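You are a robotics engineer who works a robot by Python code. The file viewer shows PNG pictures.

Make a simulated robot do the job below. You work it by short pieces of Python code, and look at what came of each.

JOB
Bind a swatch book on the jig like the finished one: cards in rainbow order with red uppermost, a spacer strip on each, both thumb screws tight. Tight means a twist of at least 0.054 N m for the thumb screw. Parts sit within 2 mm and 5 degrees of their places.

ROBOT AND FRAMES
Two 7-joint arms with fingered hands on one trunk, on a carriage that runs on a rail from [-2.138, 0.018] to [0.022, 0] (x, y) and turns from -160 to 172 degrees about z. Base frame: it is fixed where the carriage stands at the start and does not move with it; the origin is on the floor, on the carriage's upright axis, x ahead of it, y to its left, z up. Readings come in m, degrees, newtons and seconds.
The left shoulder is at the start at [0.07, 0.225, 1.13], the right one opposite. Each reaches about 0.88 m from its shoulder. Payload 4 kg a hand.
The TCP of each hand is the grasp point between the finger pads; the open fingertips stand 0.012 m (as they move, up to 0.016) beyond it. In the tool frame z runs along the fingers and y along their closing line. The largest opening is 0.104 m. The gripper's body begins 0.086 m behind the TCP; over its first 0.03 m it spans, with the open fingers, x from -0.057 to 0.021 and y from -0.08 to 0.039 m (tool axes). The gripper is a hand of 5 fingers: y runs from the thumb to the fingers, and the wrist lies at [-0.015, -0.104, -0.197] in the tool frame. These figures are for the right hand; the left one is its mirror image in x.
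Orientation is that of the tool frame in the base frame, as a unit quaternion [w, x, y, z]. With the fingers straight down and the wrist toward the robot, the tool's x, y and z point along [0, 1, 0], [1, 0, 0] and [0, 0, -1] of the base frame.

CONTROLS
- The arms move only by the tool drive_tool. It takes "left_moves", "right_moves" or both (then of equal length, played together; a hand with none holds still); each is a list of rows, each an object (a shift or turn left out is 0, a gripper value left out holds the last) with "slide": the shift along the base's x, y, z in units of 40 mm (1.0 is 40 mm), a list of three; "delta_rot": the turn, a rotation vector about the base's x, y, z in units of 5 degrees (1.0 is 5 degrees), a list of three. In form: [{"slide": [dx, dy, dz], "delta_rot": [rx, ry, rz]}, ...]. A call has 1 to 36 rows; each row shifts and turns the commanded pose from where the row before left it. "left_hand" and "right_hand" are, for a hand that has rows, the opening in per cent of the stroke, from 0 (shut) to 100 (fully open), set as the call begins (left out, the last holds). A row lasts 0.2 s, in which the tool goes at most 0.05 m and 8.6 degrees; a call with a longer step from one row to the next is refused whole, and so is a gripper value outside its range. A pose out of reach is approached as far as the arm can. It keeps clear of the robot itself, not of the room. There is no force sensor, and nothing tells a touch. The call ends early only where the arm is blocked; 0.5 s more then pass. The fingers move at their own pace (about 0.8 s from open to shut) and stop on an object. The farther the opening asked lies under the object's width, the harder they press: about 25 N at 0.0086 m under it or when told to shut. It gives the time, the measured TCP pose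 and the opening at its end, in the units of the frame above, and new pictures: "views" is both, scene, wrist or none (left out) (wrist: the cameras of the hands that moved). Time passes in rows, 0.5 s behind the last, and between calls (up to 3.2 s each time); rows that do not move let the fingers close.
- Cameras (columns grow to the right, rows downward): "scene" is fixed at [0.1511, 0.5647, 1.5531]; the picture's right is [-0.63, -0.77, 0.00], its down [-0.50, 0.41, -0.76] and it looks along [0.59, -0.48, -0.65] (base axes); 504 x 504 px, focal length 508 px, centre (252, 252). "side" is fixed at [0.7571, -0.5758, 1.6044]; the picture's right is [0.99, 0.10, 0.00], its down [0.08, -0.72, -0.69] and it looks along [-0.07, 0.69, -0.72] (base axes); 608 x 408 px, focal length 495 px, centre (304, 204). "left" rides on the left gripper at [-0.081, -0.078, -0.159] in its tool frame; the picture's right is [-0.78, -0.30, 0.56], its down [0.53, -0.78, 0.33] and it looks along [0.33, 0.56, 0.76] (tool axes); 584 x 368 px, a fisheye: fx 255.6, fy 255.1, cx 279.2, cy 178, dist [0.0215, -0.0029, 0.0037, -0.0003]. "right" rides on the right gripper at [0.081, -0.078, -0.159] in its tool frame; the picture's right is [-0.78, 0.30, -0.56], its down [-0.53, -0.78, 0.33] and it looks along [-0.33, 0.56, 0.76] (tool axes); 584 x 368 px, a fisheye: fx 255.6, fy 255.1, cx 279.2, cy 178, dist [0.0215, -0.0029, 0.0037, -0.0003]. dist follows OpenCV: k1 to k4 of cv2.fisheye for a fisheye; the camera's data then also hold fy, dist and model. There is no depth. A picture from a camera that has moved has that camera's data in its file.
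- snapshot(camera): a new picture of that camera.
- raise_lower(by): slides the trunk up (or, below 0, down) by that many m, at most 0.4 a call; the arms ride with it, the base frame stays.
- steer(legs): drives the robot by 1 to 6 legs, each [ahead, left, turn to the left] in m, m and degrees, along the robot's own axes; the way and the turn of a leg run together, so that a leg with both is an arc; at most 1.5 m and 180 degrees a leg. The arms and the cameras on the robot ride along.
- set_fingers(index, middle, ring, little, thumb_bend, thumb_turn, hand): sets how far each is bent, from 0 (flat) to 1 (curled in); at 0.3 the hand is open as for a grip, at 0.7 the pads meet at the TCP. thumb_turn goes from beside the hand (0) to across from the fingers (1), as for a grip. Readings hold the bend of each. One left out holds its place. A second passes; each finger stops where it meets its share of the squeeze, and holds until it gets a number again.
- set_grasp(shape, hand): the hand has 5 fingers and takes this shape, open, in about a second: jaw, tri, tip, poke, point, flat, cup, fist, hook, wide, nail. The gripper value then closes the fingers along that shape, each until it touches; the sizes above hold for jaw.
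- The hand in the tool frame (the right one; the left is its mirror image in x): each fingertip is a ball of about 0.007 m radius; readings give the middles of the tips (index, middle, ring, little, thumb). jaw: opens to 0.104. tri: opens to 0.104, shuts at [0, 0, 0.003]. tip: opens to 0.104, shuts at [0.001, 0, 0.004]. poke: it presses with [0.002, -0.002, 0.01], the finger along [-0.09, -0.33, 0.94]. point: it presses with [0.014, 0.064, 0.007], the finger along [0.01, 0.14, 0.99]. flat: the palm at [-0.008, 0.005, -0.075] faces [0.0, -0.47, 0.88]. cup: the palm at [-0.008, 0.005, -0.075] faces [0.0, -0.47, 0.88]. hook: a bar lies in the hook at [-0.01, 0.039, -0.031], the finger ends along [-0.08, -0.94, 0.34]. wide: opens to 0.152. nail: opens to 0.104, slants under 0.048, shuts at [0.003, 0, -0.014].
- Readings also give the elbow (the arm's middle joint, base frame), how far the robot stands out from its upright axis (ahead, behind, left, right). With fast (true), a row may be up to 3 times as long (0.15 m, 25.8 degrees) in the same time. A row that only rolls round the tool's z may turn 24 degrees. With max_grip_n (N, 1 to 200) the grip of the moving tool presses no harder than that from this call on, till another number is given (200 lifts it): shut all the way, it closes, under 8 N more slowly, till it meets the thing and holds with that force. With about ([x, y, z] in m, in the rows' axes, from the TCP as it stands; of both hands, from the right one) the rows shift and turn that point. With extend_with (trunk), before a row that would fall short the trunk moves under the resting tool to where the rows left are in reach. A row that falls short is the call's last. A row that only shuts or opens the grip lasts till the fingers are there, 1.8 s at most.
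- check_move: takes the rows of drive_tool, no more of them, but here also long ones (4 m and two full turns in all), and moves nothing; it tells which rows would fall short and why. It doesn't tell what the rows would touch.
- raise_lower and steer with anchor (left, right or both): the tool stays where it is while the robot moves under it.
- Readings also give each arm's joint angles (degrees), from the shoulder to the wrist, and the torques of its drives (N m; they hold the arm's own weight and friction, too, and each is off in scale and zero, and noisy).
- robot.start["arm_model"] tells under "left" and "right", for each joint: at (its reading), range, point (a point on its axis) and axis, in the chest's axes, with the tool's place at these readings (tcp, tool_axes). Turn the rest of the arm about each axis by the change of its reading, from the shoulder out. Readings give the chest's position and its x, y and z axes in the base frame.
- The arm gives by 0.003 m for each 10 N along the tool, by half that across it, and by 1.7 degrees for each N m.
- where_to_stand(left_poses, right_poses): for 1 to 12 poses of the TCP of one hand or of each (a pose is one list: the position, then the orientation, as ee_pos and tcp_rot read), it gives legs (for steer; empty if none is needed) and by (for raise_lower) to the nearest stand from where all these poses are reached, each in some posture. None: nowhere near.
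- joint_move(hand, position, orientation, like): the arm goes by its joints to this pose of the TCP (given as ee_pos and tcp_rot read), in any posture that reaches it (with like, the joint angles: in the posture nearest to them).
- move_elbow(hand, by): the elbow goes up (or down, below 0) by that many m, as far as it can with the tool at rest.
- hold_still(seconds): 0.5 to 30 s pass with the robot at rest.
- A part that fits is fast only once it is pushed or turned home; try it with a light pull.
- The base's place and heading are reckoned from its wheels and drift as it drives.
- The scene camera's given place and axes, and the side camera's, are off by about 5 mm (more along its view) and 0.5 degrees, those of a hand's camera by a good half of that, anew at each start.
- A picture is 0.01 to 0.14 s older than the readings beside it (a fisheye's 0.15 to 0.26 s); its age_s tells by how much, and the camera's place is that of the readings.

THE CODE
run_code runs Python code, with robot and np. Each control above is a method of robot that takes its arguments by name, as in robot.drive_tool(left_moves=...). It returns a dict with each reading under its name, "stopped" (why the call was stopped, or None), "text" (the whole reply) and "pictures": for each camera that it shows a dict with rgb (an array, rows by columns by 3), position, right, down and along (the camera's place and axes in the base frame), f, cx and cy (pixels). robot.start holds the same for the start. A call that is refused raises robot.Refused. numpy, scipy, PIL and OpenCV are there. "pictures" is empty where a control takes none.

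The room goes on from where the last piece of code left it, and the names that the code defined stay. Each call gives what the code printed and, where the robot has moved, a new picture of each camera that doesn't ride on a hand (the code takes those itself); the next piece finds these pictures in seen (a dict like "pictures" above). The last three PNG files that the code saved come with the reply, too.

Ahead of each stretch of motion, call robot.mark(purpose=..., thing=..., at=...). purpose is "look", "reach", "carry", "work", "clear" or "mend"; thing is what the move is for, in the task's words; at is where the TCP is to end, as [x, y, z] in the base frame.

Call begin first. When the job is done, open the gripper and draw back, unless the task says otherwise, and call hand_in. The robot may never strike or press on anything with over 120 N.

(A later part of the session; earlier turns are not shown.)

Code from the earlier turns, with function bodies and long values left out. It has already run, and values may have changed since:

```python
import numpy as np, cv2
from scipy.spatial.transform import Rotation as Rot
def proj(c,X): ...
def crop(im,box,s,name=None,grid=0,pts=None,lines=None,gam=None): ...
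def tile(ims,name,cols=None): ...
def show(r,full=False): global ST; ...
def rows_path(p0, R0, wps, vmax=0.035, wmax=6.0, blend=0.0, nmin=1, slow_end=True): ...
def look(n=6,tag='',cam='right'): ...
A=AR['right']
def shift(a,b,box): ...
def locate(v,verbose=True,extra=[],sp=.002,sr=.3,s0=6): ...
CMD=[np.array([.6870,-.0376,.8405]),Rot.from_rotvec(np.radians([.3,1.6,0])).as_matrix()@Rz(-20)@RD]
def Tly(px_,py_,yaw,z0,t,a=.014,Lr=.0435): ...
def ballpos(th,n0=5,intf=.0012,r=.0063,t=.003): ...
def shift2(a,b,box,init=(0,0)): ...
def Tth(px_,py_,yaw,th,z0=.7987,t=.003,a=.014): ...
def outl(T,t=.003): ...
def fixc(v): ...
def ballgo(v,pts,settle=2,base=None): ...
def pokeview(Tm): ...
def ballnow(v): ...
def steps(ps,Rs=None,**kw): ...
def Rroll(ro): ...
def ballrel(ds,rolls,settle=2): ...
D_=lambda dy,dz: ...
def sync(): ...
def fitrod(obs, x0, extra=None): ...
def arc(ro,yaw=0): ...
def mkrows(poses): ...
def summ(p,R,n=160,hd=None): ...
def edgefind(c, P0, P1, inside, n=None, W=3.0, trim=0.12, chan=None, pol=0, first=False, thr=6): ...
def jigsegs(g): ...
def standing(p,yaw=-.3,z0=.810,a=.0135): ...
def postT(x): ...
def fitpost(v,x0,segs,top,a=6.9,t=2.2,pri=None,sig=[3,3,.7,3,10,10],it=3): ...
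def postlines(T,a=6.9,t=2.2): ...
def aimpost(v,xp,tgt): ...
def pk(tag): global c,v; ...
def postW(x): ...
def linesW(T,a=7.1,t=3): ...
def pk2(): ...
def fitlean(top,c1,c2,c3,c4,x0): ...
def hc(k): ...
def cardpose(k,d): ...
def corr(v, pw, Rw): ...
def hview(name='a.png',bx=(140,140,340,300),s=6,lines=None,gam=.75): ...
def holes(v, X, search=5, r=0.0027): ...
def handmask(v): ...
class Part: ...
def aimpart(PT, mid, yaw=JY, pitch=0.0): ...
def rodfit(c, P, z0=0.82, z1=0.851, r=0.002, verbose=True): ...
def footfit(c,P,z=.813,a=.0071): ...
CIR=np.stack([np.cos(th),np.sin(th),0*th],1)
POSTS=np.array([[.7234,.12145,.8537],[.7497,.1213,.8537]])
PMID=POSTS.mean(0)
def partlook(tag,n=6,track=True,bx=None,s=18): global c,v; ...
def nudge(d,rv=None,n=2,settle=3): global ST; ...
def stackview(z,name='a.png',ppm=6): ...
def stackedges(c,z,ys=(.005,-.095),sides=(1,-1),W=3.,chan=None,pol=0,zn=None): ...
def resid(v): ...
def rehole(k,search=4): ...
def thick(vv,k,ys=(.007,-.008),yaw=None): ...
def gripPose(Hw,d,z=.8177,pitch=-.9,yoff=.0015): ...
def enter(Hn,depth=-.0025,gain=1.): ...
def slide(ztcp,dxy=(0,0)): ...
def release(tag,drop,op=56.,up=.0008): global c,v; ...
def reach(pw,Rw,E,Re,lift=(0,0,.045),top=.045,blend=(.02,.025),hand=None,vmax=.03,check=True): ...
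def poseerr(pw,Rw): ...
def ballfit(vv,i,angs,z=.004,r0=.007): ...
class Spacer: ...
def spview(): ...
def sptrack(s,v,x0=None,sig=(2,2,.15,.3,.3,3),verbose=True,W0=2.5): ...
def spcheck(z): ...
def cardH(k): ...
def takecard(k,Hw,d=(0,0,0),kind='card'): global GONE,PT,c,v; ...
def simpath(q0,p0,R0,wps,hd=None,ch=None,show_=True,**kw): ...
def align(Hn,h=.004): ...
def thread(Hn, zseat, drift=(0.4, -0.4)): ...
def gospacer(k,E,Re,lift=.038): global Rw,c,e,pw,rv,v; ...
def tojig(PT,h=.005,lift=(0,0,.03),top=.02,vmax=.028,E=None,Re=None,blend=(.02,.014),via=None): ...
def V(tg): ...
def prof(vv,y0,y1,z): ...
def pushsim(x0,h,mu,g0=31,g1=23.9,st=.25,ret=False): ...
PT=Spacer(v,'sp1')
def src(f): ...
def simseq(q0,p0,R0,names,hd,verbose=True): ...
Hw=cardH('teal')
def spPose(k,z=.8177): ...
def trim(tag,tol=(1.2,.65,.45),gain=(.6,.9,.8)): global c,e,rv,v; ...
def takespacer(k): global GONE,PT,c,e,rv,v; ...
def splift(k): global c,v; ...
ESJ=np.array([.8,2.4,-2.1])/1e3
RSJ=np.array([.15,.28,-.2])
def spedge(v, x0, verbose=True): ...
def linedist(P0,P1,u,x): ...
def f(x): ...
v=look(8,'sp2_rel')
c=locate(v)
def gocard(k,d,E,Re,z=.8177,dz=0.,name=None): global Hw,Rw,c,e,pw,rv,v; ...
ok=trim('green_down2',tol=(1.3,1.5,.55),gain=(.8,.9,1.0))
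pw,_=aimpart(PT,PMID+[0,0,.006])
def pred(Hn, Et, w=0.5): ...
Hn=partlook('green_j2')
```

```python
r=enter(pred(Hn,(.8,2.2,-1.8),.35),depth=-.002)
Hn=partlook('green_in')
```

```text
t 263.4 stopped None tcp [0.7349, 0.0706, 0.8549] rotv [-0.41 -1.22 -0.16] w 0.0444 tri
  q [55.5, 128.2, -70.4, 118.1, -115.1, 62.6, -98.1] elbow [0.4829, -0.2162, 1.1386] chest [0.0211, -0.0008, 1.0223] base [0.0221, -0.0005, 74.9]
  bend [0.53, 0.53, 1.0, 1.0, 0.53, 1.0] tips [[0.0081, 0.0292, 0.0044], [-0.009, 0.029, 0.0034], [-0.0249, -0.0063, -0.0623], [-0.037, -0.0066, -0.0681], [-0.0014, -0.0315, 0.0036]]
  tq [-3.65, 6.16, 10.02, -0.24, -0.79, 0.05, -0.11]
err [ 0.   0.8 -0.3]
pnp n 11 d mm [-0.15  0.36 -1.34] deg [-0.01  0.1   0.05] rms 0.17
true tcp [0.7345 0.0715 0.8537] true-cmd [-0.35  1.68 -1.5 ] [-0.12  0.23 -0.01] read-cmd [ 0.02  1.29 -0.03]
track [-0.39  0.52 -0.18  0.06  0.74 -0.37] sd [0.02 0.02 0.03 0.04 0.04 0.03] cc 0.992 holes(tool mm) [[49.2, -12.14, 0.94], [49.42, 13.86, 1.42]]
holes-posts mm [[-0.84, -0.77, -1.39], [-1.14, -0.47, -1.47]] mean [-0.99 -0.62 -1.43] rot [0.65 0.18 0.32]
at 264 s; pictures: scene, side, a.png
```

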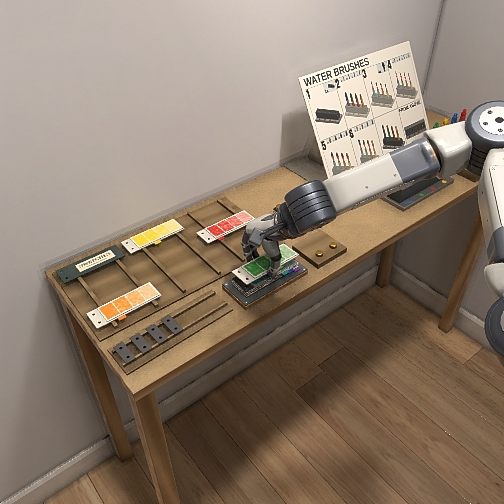

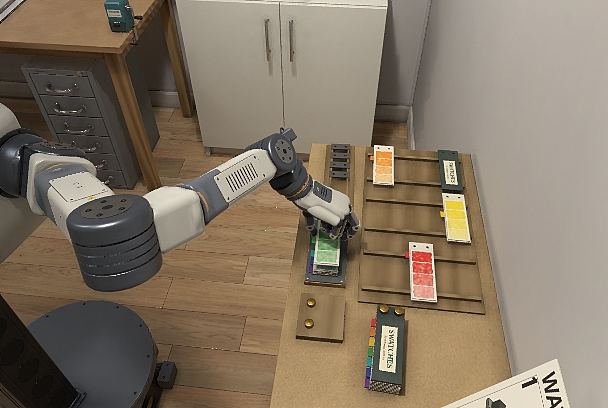

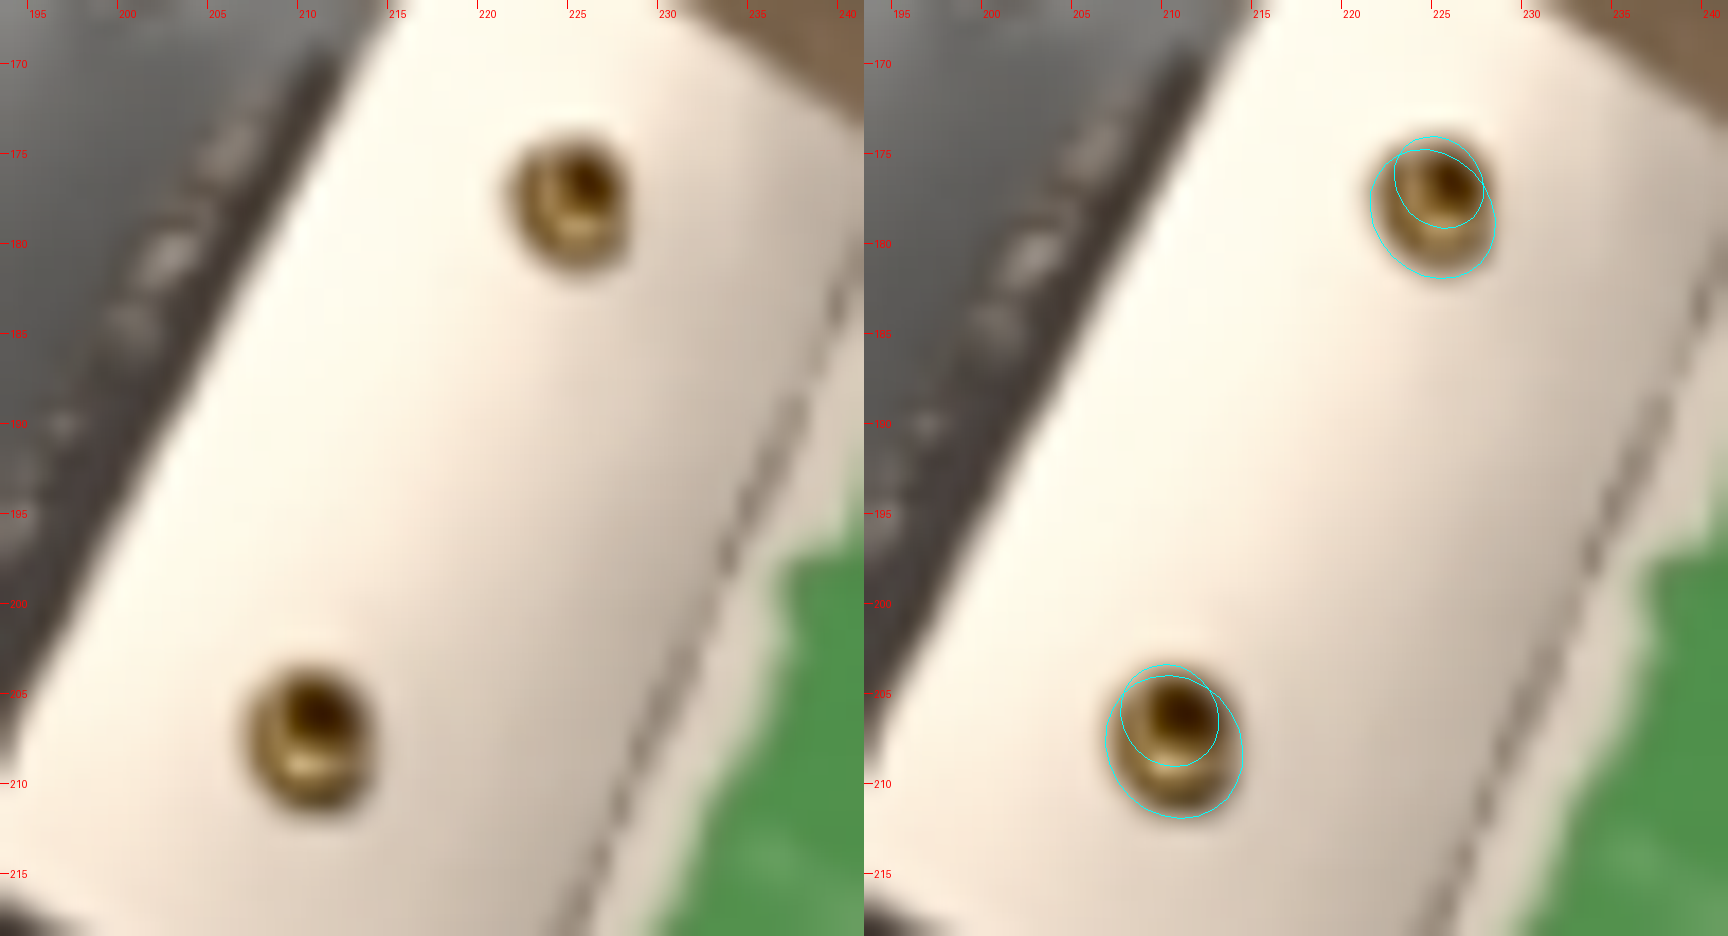

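```python
p=CMD[0].copy(); dz=v['ptrue'][2]-.8374; d=np.array([.0008,.0005,0])
r=steps([p+d*a+[0,0,-dz*s] for a,s in ((.7,.15),(1,.5),(1,.85),(1,1),(1,1),(1,1))])
Hn=partlook('green_seat',s=10,bx=(175,140,270,230))
```

```text
t 264.9 stopped None tcp [0.7356, 0.0719, 0.8387] rotv [-0.41 -0.89 -0.16] w 0.0446 tri
  q [55.1, 127.1, -72.6, 118.1, -117.4, 61.1, -96.0] elbow [0.4888, -0.2131, 1.1374] chest [0.0211, -0.0008, 1.0223] base [0.0221, -0.0005, 74.9]
  bend [0.53, 0.53, 1.0, 1.0, 0.51, 1.0] tips [[0.0081, 0.0292, 0.0044], [-0.0093, 0.0287, 0.0037], [-0.0249, -0.0063, -0.0623], [-0.037, -0.0066, -0.0681], [-0.0014, -0.0315, 0.0036]]
  tq [-2.62, 6.08, 9.71, 0.56, -0.92, 0.08, 0.0]
err [-0.1  1.6 -0.2]
pnp n 9 d mm [ 0.92  2.07 -2.01] deg [0.04 0.1  0.04] rms 0.26
true tcp [0.7357 0.0729 0.8377] true-cmd [ 0.02  2.61 -1.15] [-0.1   0.25  0.03] read-cmd [-0.67  0.37  1.07]
track [-0.6   0.87  0.    0.84  1.42 -0.09] sd [0.02 0.02 0.02 0.04 0.05 0.04] cc 0.992 holes(tool mm) [[49.01, -11.5, 0.36], [49.11, 14.48, 1.19]]
holes-posts mm [[0.92, 0.46, -16.71], [0.62, 0.66, -17.15]] mean [  0.77   0.56 -16.93] rot [1.36 0.98 0.08]
at 265 s; pictures: scene, side, a.png
```

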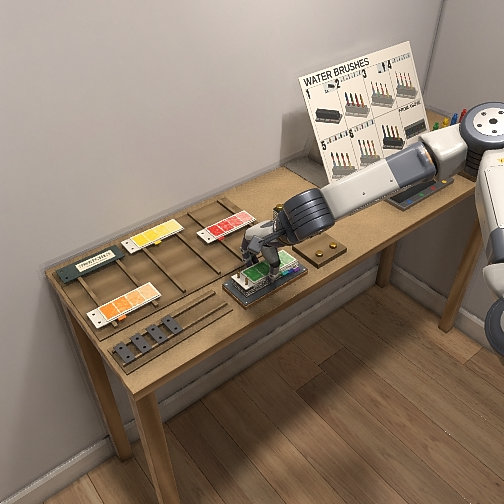

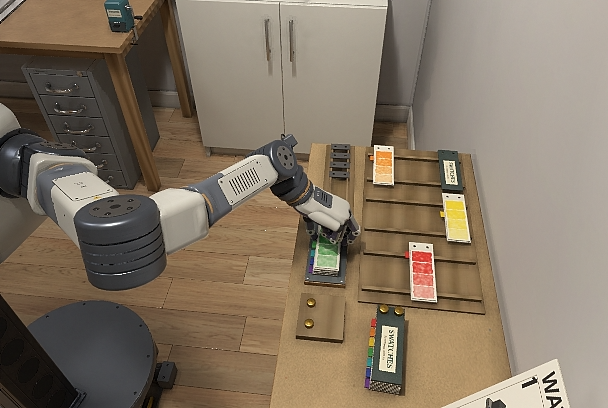

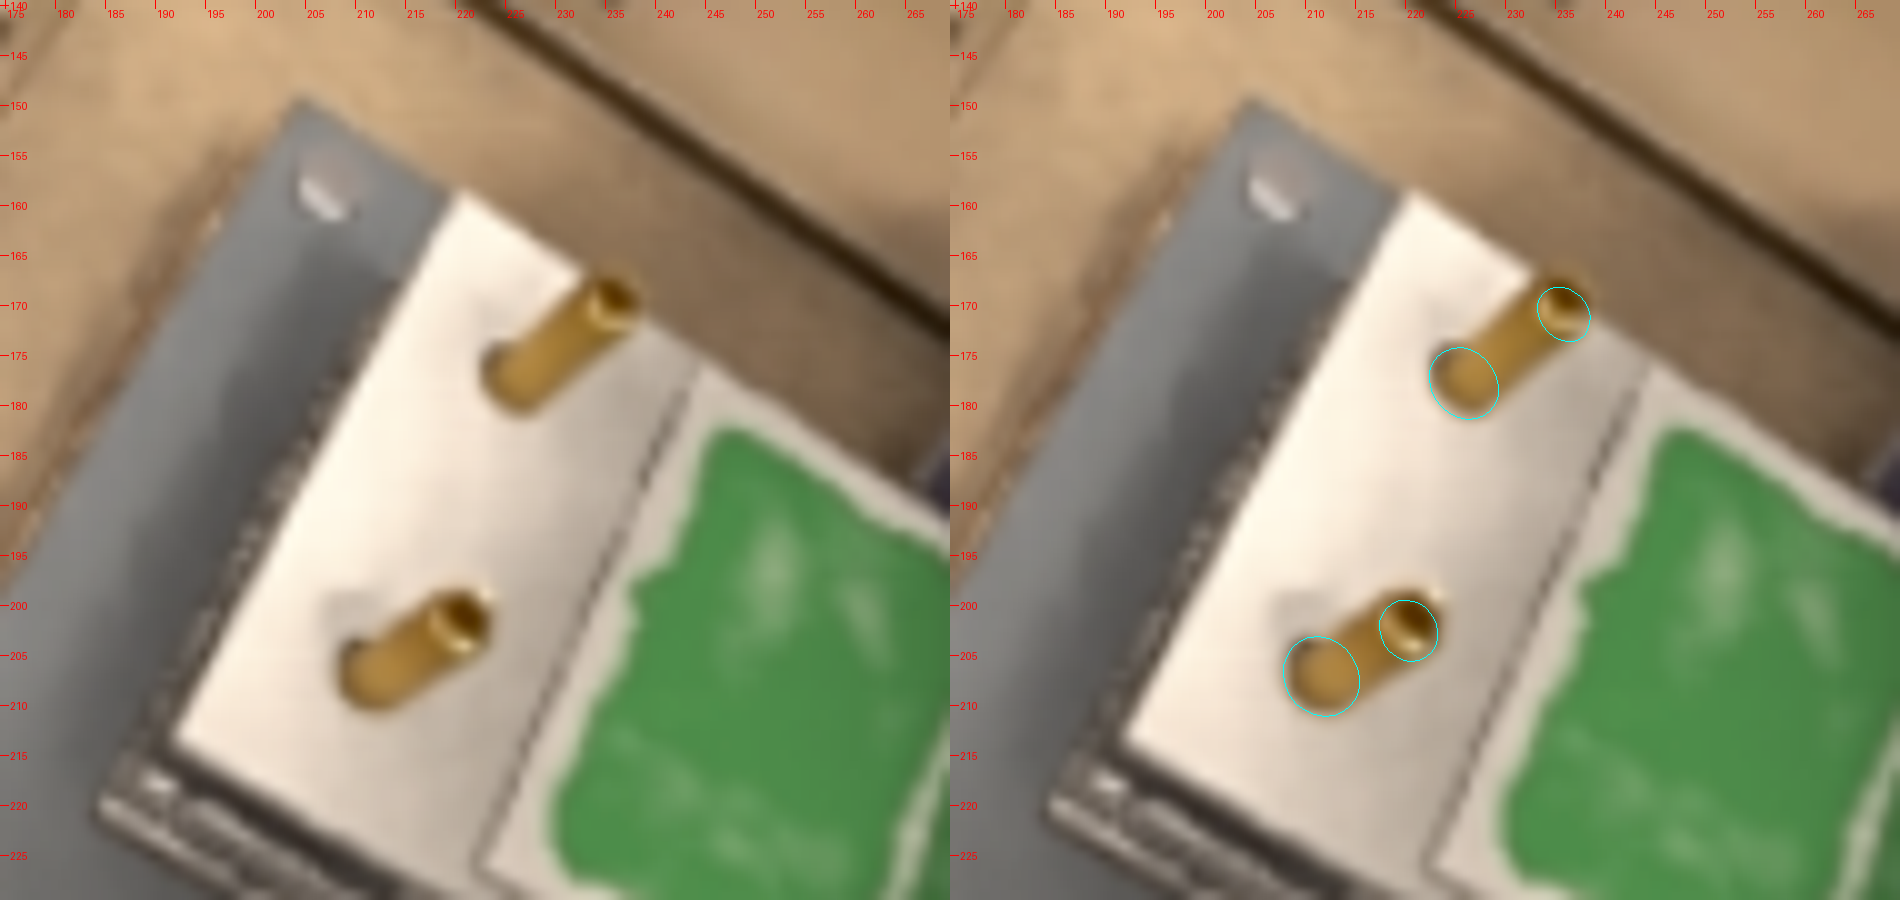

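```python
robot.mark(purpose='clear',thing='green card',at=[0.7357,0.0729,0.8377])
release('green_rel',1.,up=0); im=stackview(.8377)
```

```text
t 266.4 stopped None tcp [0.7357, 0.0717, 0.8389] rotv [-0.41 -0.89 -0.16] w 0.0576 tri
  q [55.1, 127.1, -72.6, 118.1, -117.4, 61.1, -96.0] elbow [0.4888, -0.2131, 1.1374] chest [0.0211, -0.0008, 1.0223] base [0.0221, -0.0005, 74.9]
  bend [0.47, 0.47, 0.95, 0.97, 0.49, 1.0] tips [[0.0077, 0.0353, 0.004], [-0.009, 0.0364, 0.0042], [-0.0245, -0.0067, -0.0567], [-0.037, -0.0075, -0.0626], [0.0001, -0.037, 0.0028]]
  tq [-2.4, 6.1, 9.73, -0.26, -0.89, 0.13, -0.03]
err [0.  1.4 0. ]
pnp n 9 d mm [ 0.9   1.99 -1.9 ] deg [0.05 0.13 0.04] rms 0.21
true tcp [0.7356 0.0727 0.838 ] true-cmd [-0.09  2.4  -0.87] [-0.1   0.27  0.01] read-cmd [-0.67  0.23  1.29]
cc 0.99 origin-posts [ -0.2    1.04 835.18] mid-ref [  0.01   1.04 834.83] rot [0.34 1.13 0.2 ]
at 266 s; pictures: scene, side, a.png
```

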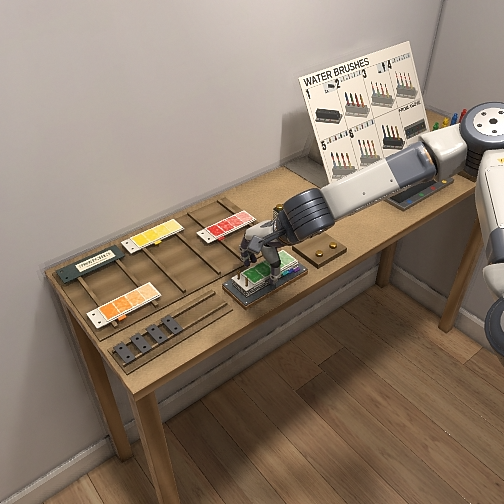

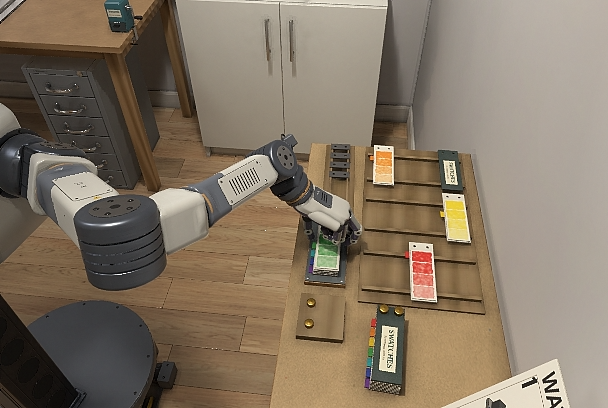

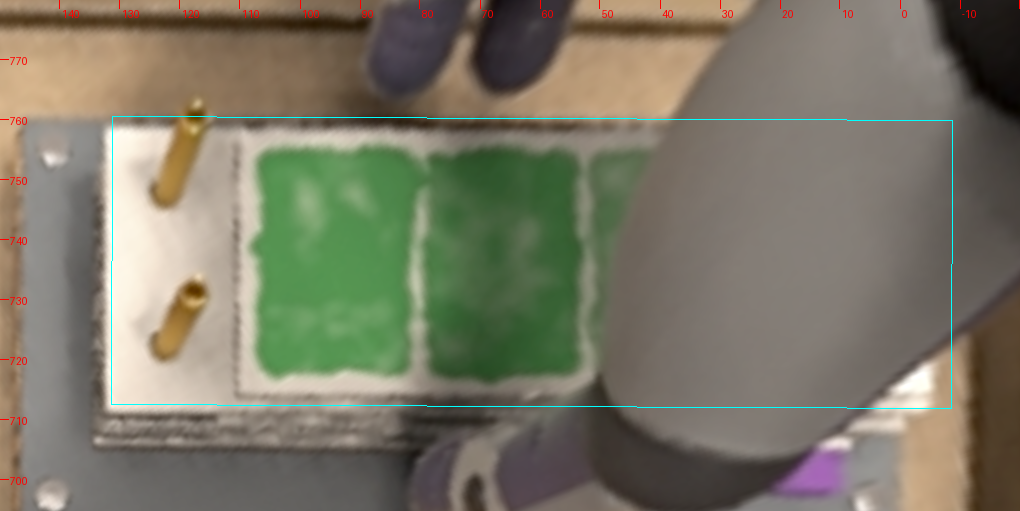

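```python
gospacer('sp3',(.1,2.6,-2.7),(.1,.3,-.25))
```

```text
t 269.3 stopped None tcp [0.7467, 0.285, 0.8207] rotv [ 0.   -1.13  1.78] w 0.0576 tri
  q [45.3, 87.4, -44.5, 98.6, -129.6, 86.9, -95.9] elbow [0.5935, -0.0508, 1.0149] chest [0.0211, -0.0001, 1.0225] base [0.0221, -0.0005, 74.9]
  bend [0.47, 0.47, 0.95, 0.96, 0.49, 1.0] tips [[0.0077, 0.0353, 0.004], [-0.009, 0.0364, 0.0042], [-0.0245, -0.0067, -0.0567], [-0.037, -0.0075, -0.0626], [0.0001, -0.037, 0.0028]]
  tq [6.75, 8.33, 9.9, 3.15, -0.88, 0.08, -0.02]
  rows 14 err mm [1.4 1.  0.3] deg [0.09 0.07 0.13]
pnp n 12 d mm [ 0.74  2.51 -1.28] deg [-0.    0.02 -0.09] rms 0.1
true tcp [0.7462 0.2863 0.8195] true-cmd [ 0.89  2.28 -0.85] [0.07 0.21 0.11] read-cmd [ 0.32 -0.09  0.45]
pose err mm [ 0.79 -0.32  1.85] deg [-0.03 -0.09  0.36]
tips [[0.7834, 0.2939, 0.8162], [0.785, 0.2772, 0.816], [0.7113, 0.2841, 0.8161]]
spacer holes in tool [[ -0.86 -12.68   4.39]
 [ -1.06  13.35   4.85]]
at 269 s; pictures: scene, side, a.png
```

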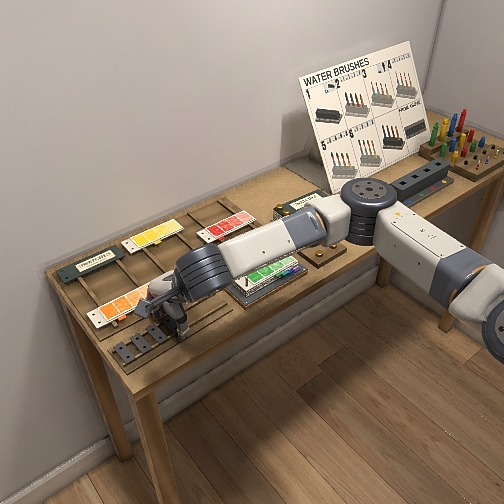

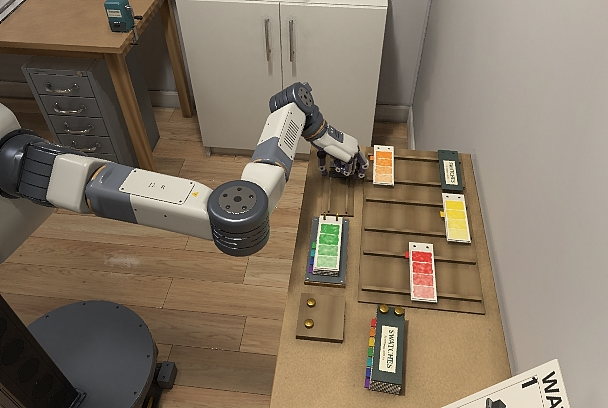

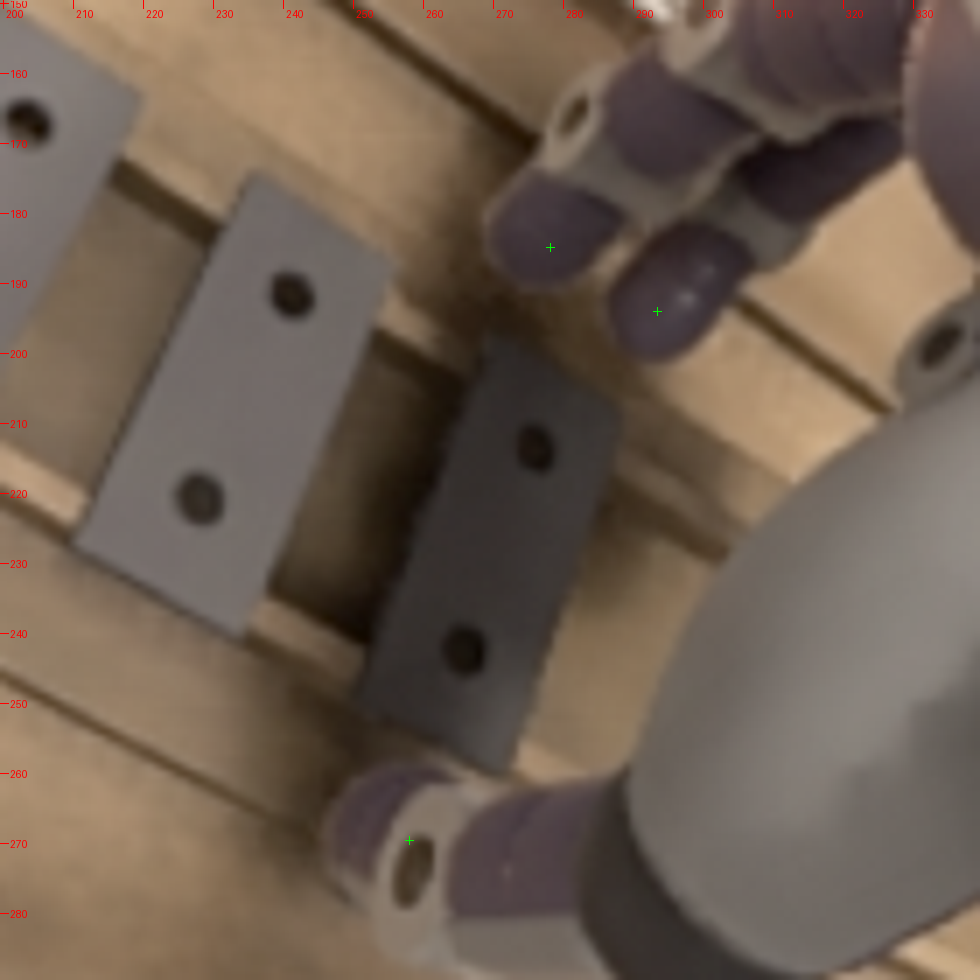

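```python
takespacer('sp3')
```

```text
t 270.2 None q [45.1, 87.3, -44.6, 98.7, -129.7, 86.8, -95.6] tq [7.34, 7.67, 10.26, 2.11, -0.96, 0.09, -0.07] w 0.0576 err [-0.4  0.9  0.8]
pose err mm [-0.27 -0.11 -0.29] deg [ 0.05 -0.07  0.32]
t 271.5 stopped None tcp [0.7445, 0.2852, 0.8198] rotv [ 0.   -1.13  1.78] w 0.0451 tri
  q [45.1, 87.3, -44.6, 98.6, -129.7, 86.8, -95.6] elbow [0.5924, -0.0476, 1.0122] chest [0.0211, -0.0002, 1.0225] base [0.0221, -0.0005, 74.9]
  bend [0.53, 0.53, 0.99, 1.0, 0.53, 1.0] tips [[0.0083, 0.0285, 0.0043], [-0.0083, 0.0293, 0.0046], [-0.0244, -0.0068, -0.0617], [-0.0359, -0.0074, -0.0663], [0.0003, -0.0306, 0.0035]]
  tq [6.65, 8.15, 10.09, 2.19, -1.02, 0.17, -0.02]
err [-0.4  0.9  0.9]
pnp n 12 d mm [ 0.44  1.22 -0.86] deg [0.03 0.04 0.02] rms 0.1
true tcp [0.7453 0.2866 0.8173] true-cmd [ 0.43  2.24 -1.58] [0.17 0.19 0.06] read-cmd [ 0.09  0.92 -0.62]
pose err mm [-0.15 -0.08 -0.36] deg [ 0.07 -0.11  0.31]
track [-0.38  0.98 -0.03 -0.22  0.02 -1.01 -0.29] n 8 48 rms 0.63 holes(tool mm) [[-1.73, -10.7, 2.21], [-1.45, 15.3, 2.57]]
at 272 s; pictures: scene, side, a.png
```

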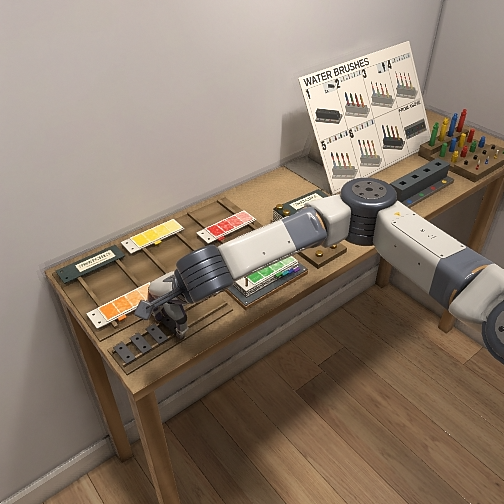

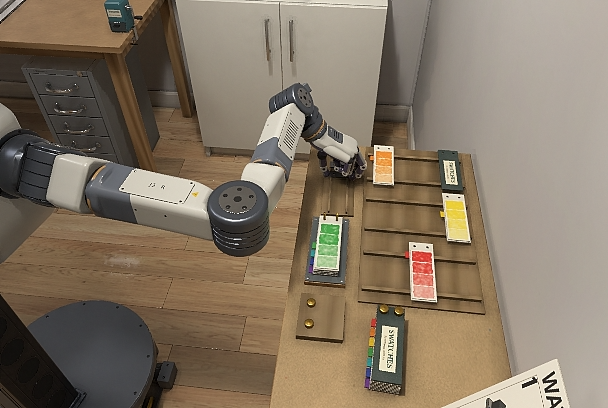

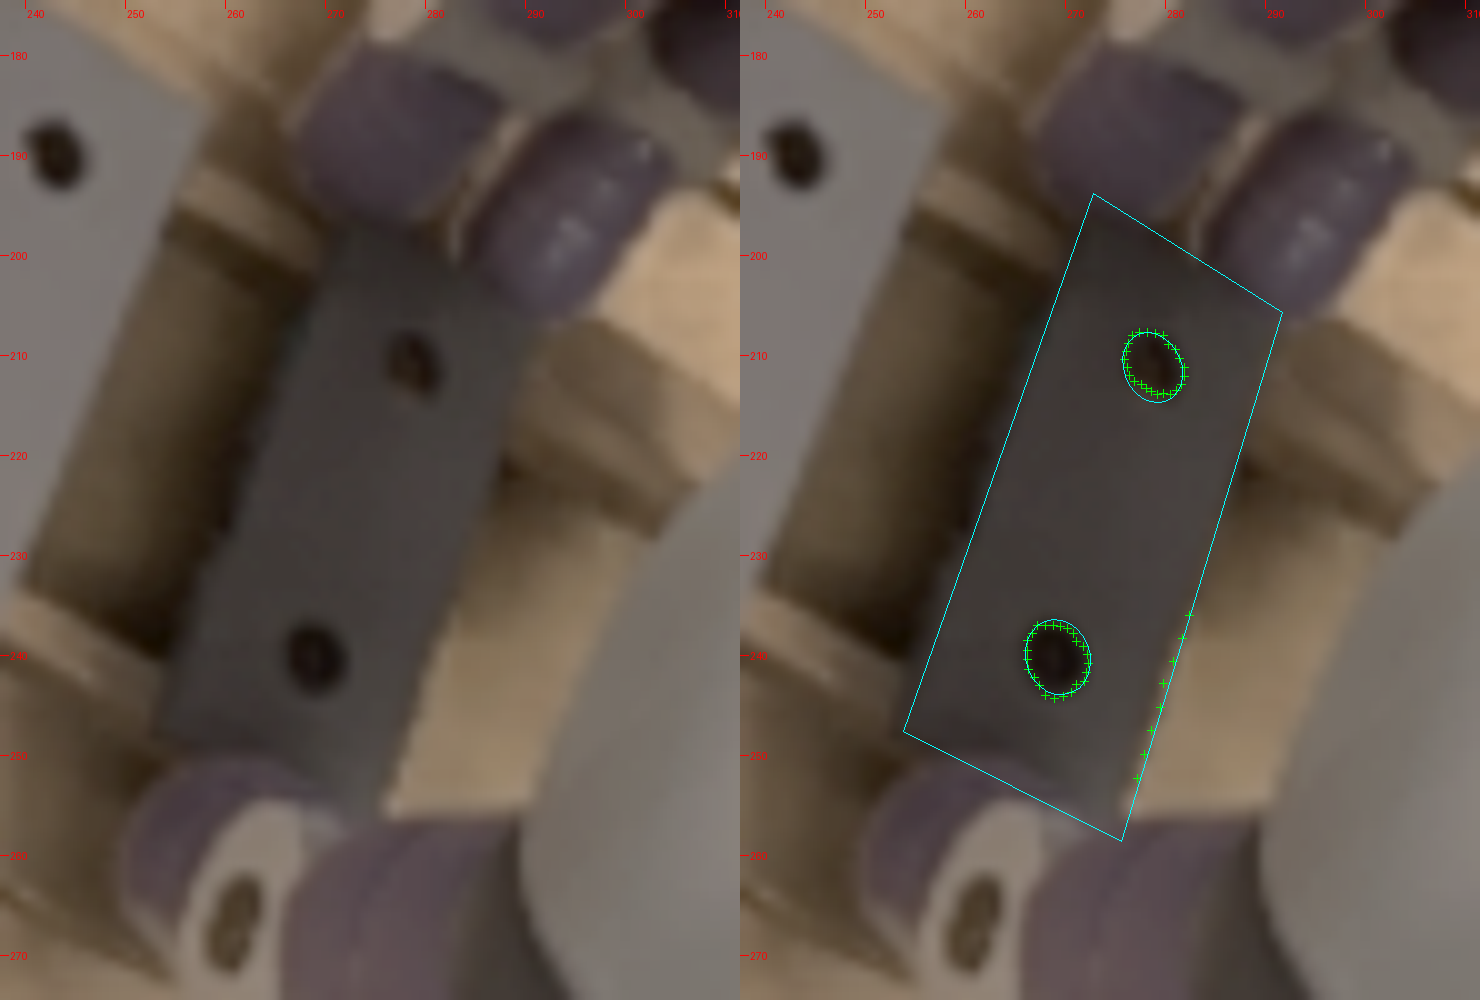

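```python
def spcarry(k,zseat,h=.0052,E=ESJ,Re=RSJ,vmax=.02):
    robot.mark(purpose='carry',thing='spacer strip',at=[0.7352,0.1228,float(zseat+.003)])
    pw,Rw=aimpart(PT,PMID+[0,0,h]); pn=pw-E; Rn=Rot.from_rotvec(np.radians(Re)).as_matrix().T@Rw
    p0=CMD[0]+[0,0,.006]; wps=[(p0+[0,0,.035],None),(pn+[0,0,.014],Rn),(pn,Rn)]
    o=simpath(ST['right_joint angles'],p0,CMD[1],wps,show_=False,vmax=vmax,blend=(.02,.01)); Q=np.array([x[0] for x in o])
    mar=np.minimum(Q-A.rng[:,0],A.rng[:,1]-Q).min(0); print('margins',mar.round(0),'end',Q[-1].round(0),'maxstep',np.abs(np.diff(Q,axis=0)).max().round(0)); assert mar.min()>2.5
    rows,p,R=rows_path(p0,CMD[1],wps,vmax=vmax,blend=(.02,.01))
    rows=[{'slide':[0,0,.05]},{'slide':[0,0,.1]}]+rows+[{'slide':[0,0,0]}]*2
    ck=robot.check_move(right_moves=rows); assert 'every row is in reach' in ck['text'],ck['text']
    r=robot.drive_tool(right_moves=rows); CMD[0]=p; CMD[1]=R; show(r); PT.xp=PT.x*[0,0,1,1,1,0]
def splook(tag):
    global v,c
    v=look(8,tag); c=locate(v); o=spedge(v,PT.x); 
    x=PT.x.copy(); x[0]=(.35*o[0][0]+.65*o[1][0]); x[5]=(.35*o[0][1]+.65*o[1][1]); 
    if abs(o[0][0]-o[1][0])<.9: PT.x=x
    else: print('EDGES DISAGREE')
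    Hn=v['ptrue']+PT.holes()@v['Rtrue'].T; R,t=PT.pose(); Rw_=v['Rtrue']@R
    print('holes-posts mm',((Hn-POSTS)*1000).round(2).tolist(),'mean',((Hn-POSTS).mean(0)*1000).round(2),'rot',np.degrees(Rot.from_matrix(Rw_).as_rotvec()).round(2))
    im=np.clip(v['f32'],0,255).astype(np.uint8); bx=(244,186,300,264)
    tile([crop(im,bx,13,grid=5,gam=.6),crop(im,bx,13,grid=5,gam=.6,lines=PT.lines(v)+[proj(c,P+CIR*.002) for P in POSTS])],'a.png')
    return Hn
ESJ=np.array([-.2,2.7,-1.2])/1e3; RSJ=np.array([-.05,.25,-.1])
spcarry('sp3',.8373,E=ESJ,Re=RSJ); Hn=splook('sp3_j1')
```

```text
margins [112.  25.  85.  28.  35.  24.  74.] end [  51.  121.  -62.  116. -115.   68.  -94.] maxstep 4.0
t 275.0 stopped None tcp [0.7339, 0.12, 0.8626] rotv [ 0.   -0.81 -0.81] w 0.0438 tri
  q [53.0, 120.6, -63.3, 115.9, -115.2, 69.6, -94.6] elbow [0.5165, -0.186, 1.1253] chest [0.0213, -0.0004, 1.024] base [0.0221, -0.0005, 74.9]
  bend [0.53, 0.53, 0.99, 1.0, 0.54, 1.0] tips [[0.0083, 0.0285, 0.0043], [-0.0083, 0.0293, 0.0046], [-0.0255, -0.0057, -0.0612], [-0.0361, -0.0066, -0.0671], [0.0003, -0.0306, 0.0035]]
  tq [-1.67, 6.92, 9.82, -0.09, -0.93, 0.23, -0.1]
pnp n 15 d mm [-0.32  0.3  -0.18] deg [ 0.    0.14 -0.04] rms 0.24
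true tcp [0.7345 0.121  0.8615] true-cmd [ 0.06  0.72 -0.93] [0.1  0.38 0.03] read-cmd [ 0.84  0.48 -0.55]
  edge 20 [ 0.59 -0.31] mad 0.14
  edge 24 [0.42 0.68] mad 0.11
holes-posts mm [[0.39, -0.88, 5.5], [0.08, -1.41, 5.43]] mean [ 0.24 -1.14  5.47] rot [ 0.17  0.13 -1.49]
at 275 s; pictures: scene, side, a.png
```

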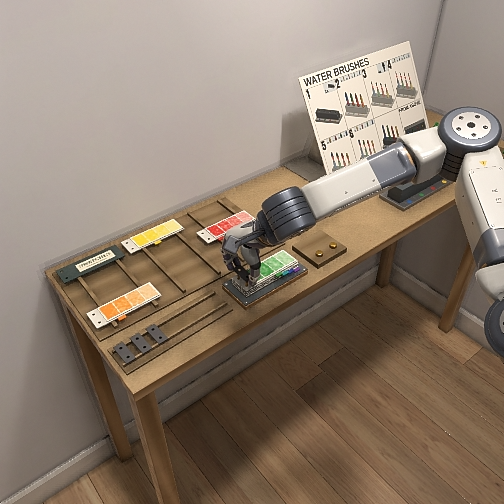

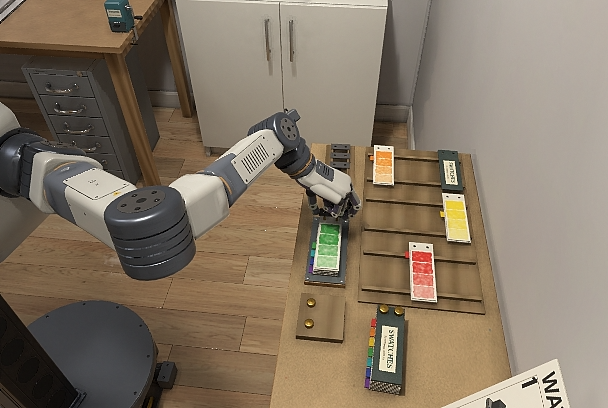

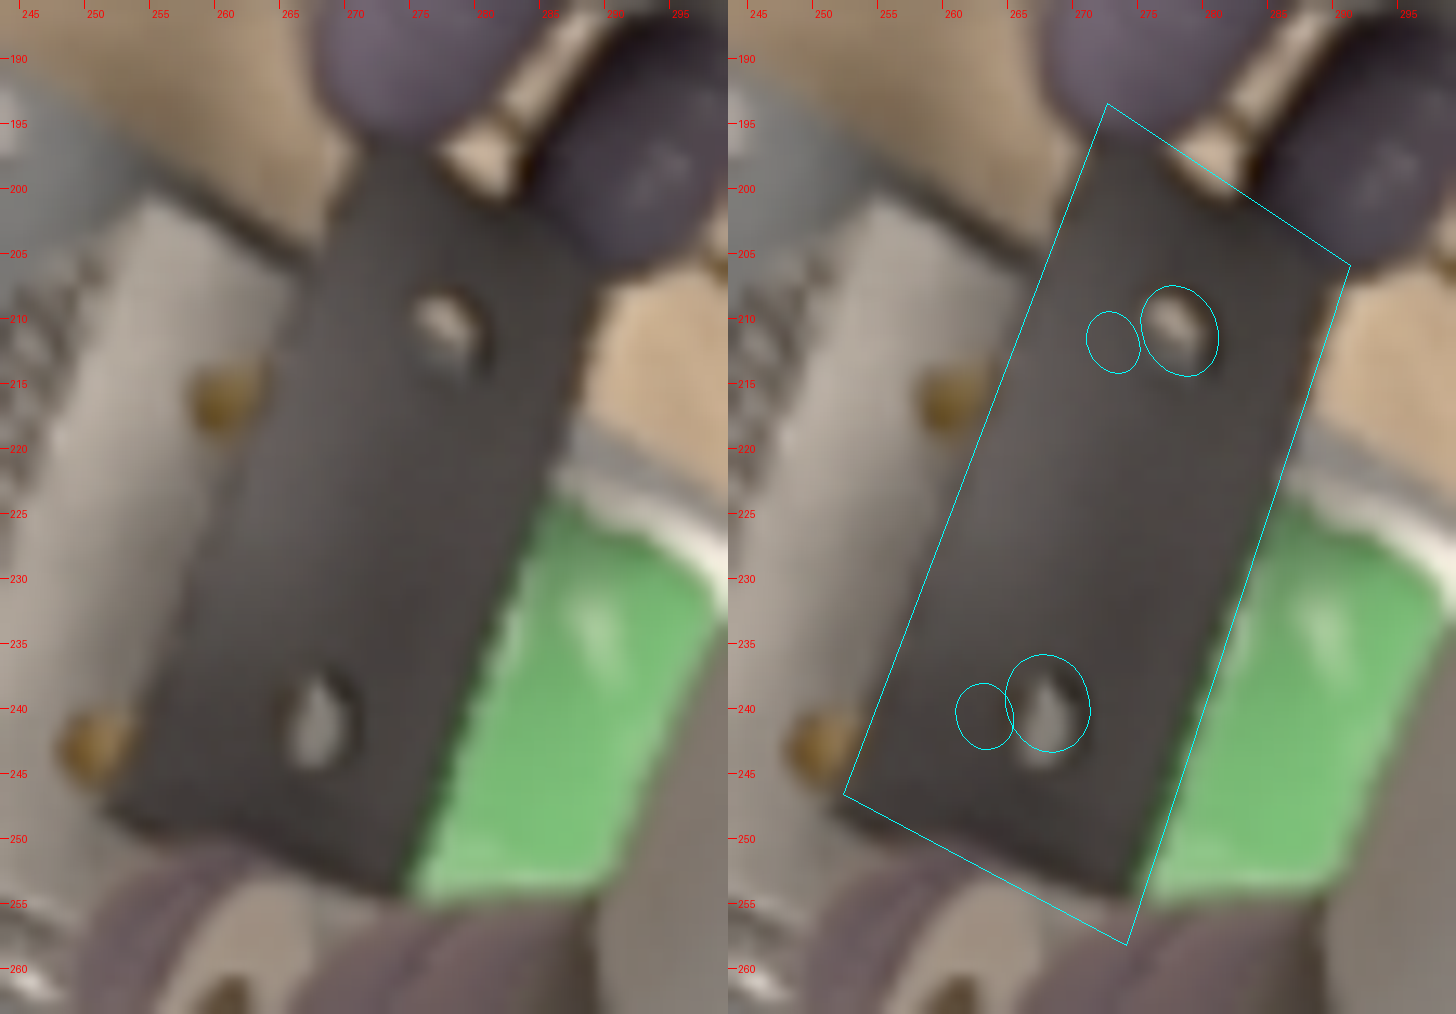

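```python
PT.track(v); Hn=v['ptrue']+PT.holes()@v['Rtrue'].T; print(((Hn-POSTS)*1e3).round(2)); spview()
```

```text
track [ 0.46  0.56 -0.05 -0.35  0.05  0.1   0.04] n 36 39 rms 0.78 holes(tool mm) [[-0.67, -11.16, 2.22], [-0.9, 14.84, 2.52]]
[[-0.03 -0.94  5.48]
 [-0.34 -1.36  5.48]]
at 275 s; pictures: a.png
```

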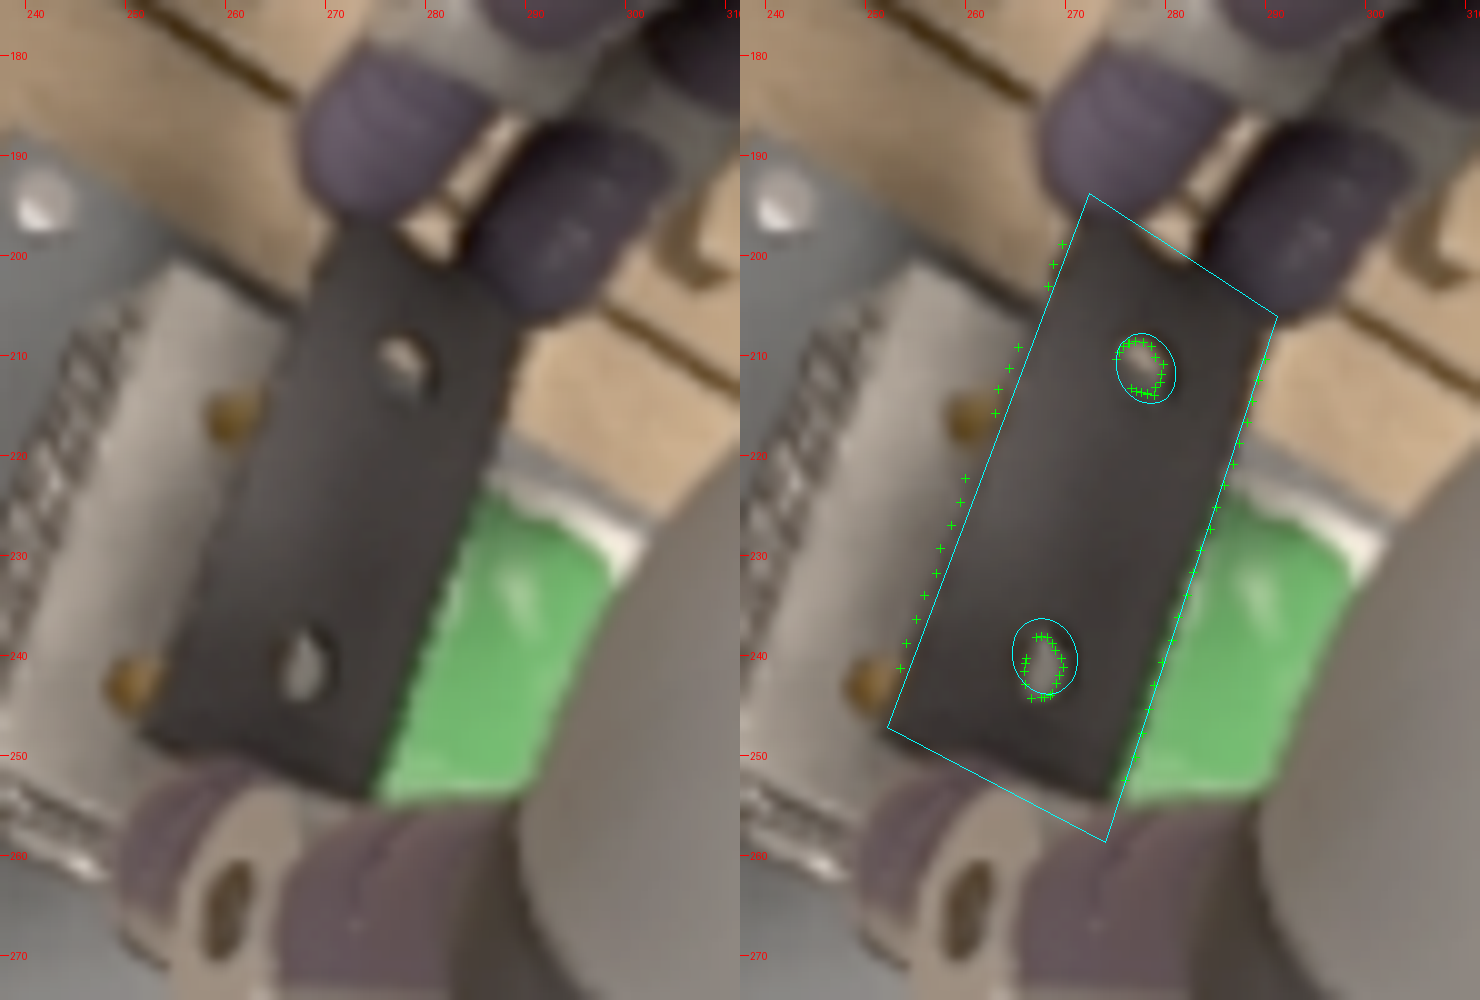

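```python
PT.x[5]-=.3
r=align(pred(Hn,(-.1,2.3,-1.3),.3),h=.0034)
Hn=splook('sp3_j2')
```

```text
t 275.7 stopped None tcp [0.7336, 0.121, 0.8603] rotv [-0.08 -0.89 -0.32] w 0.0438 tri
  q [52.9, 120.4, -63.5, 116.0, -115.4, 69.2, -94.8] elbow [0.5155, -0.1865, 1.1249] chest [0.0213, -0.0004, 1.024] base [0.0221, -0.0005, 74.9]
  bend [0.53, 0.53, 0.99, 1.0, 0.54, 1.0] tips [[0.0083, 0.0285, 0.0043], [-0.0083, 0.0293, 0.0046], [-0.0255, -0.0057, -0.0612], [-0.0361, -0.0066, -0.0671], [0.0003, -0.0306, 0.0035]]
  tq [-1.5, 6.42, 9.8, 0.18, -0.91, 0.12, -0.05]
err [-1.1  0.  -0.2]
pnp n 15 d mm [-0.09  0.89 -1.07] deg [ 0.02  0.11 -0.08] rms 0.27
true tcp [0.7342 0.1222 0.8588] true-cmd [-0.5   1.27 -1.66] [ 0.23  0.43 -0.17] read-cmd [-0.    0.43 -0.4 ]
  edge 23 [0.59 0.32] mad 0.14
  edge 24 [0.42 0.64] mad 0.14
holes-posts mm [[-0.36, 0.29, 2.79], [-0.67, -0.11, 2.77]] mean [-0.52  0.09  2.78] rot [ 0.15  0.05 -1.21]
at 276 s; pictures: scene, side, a.png
```

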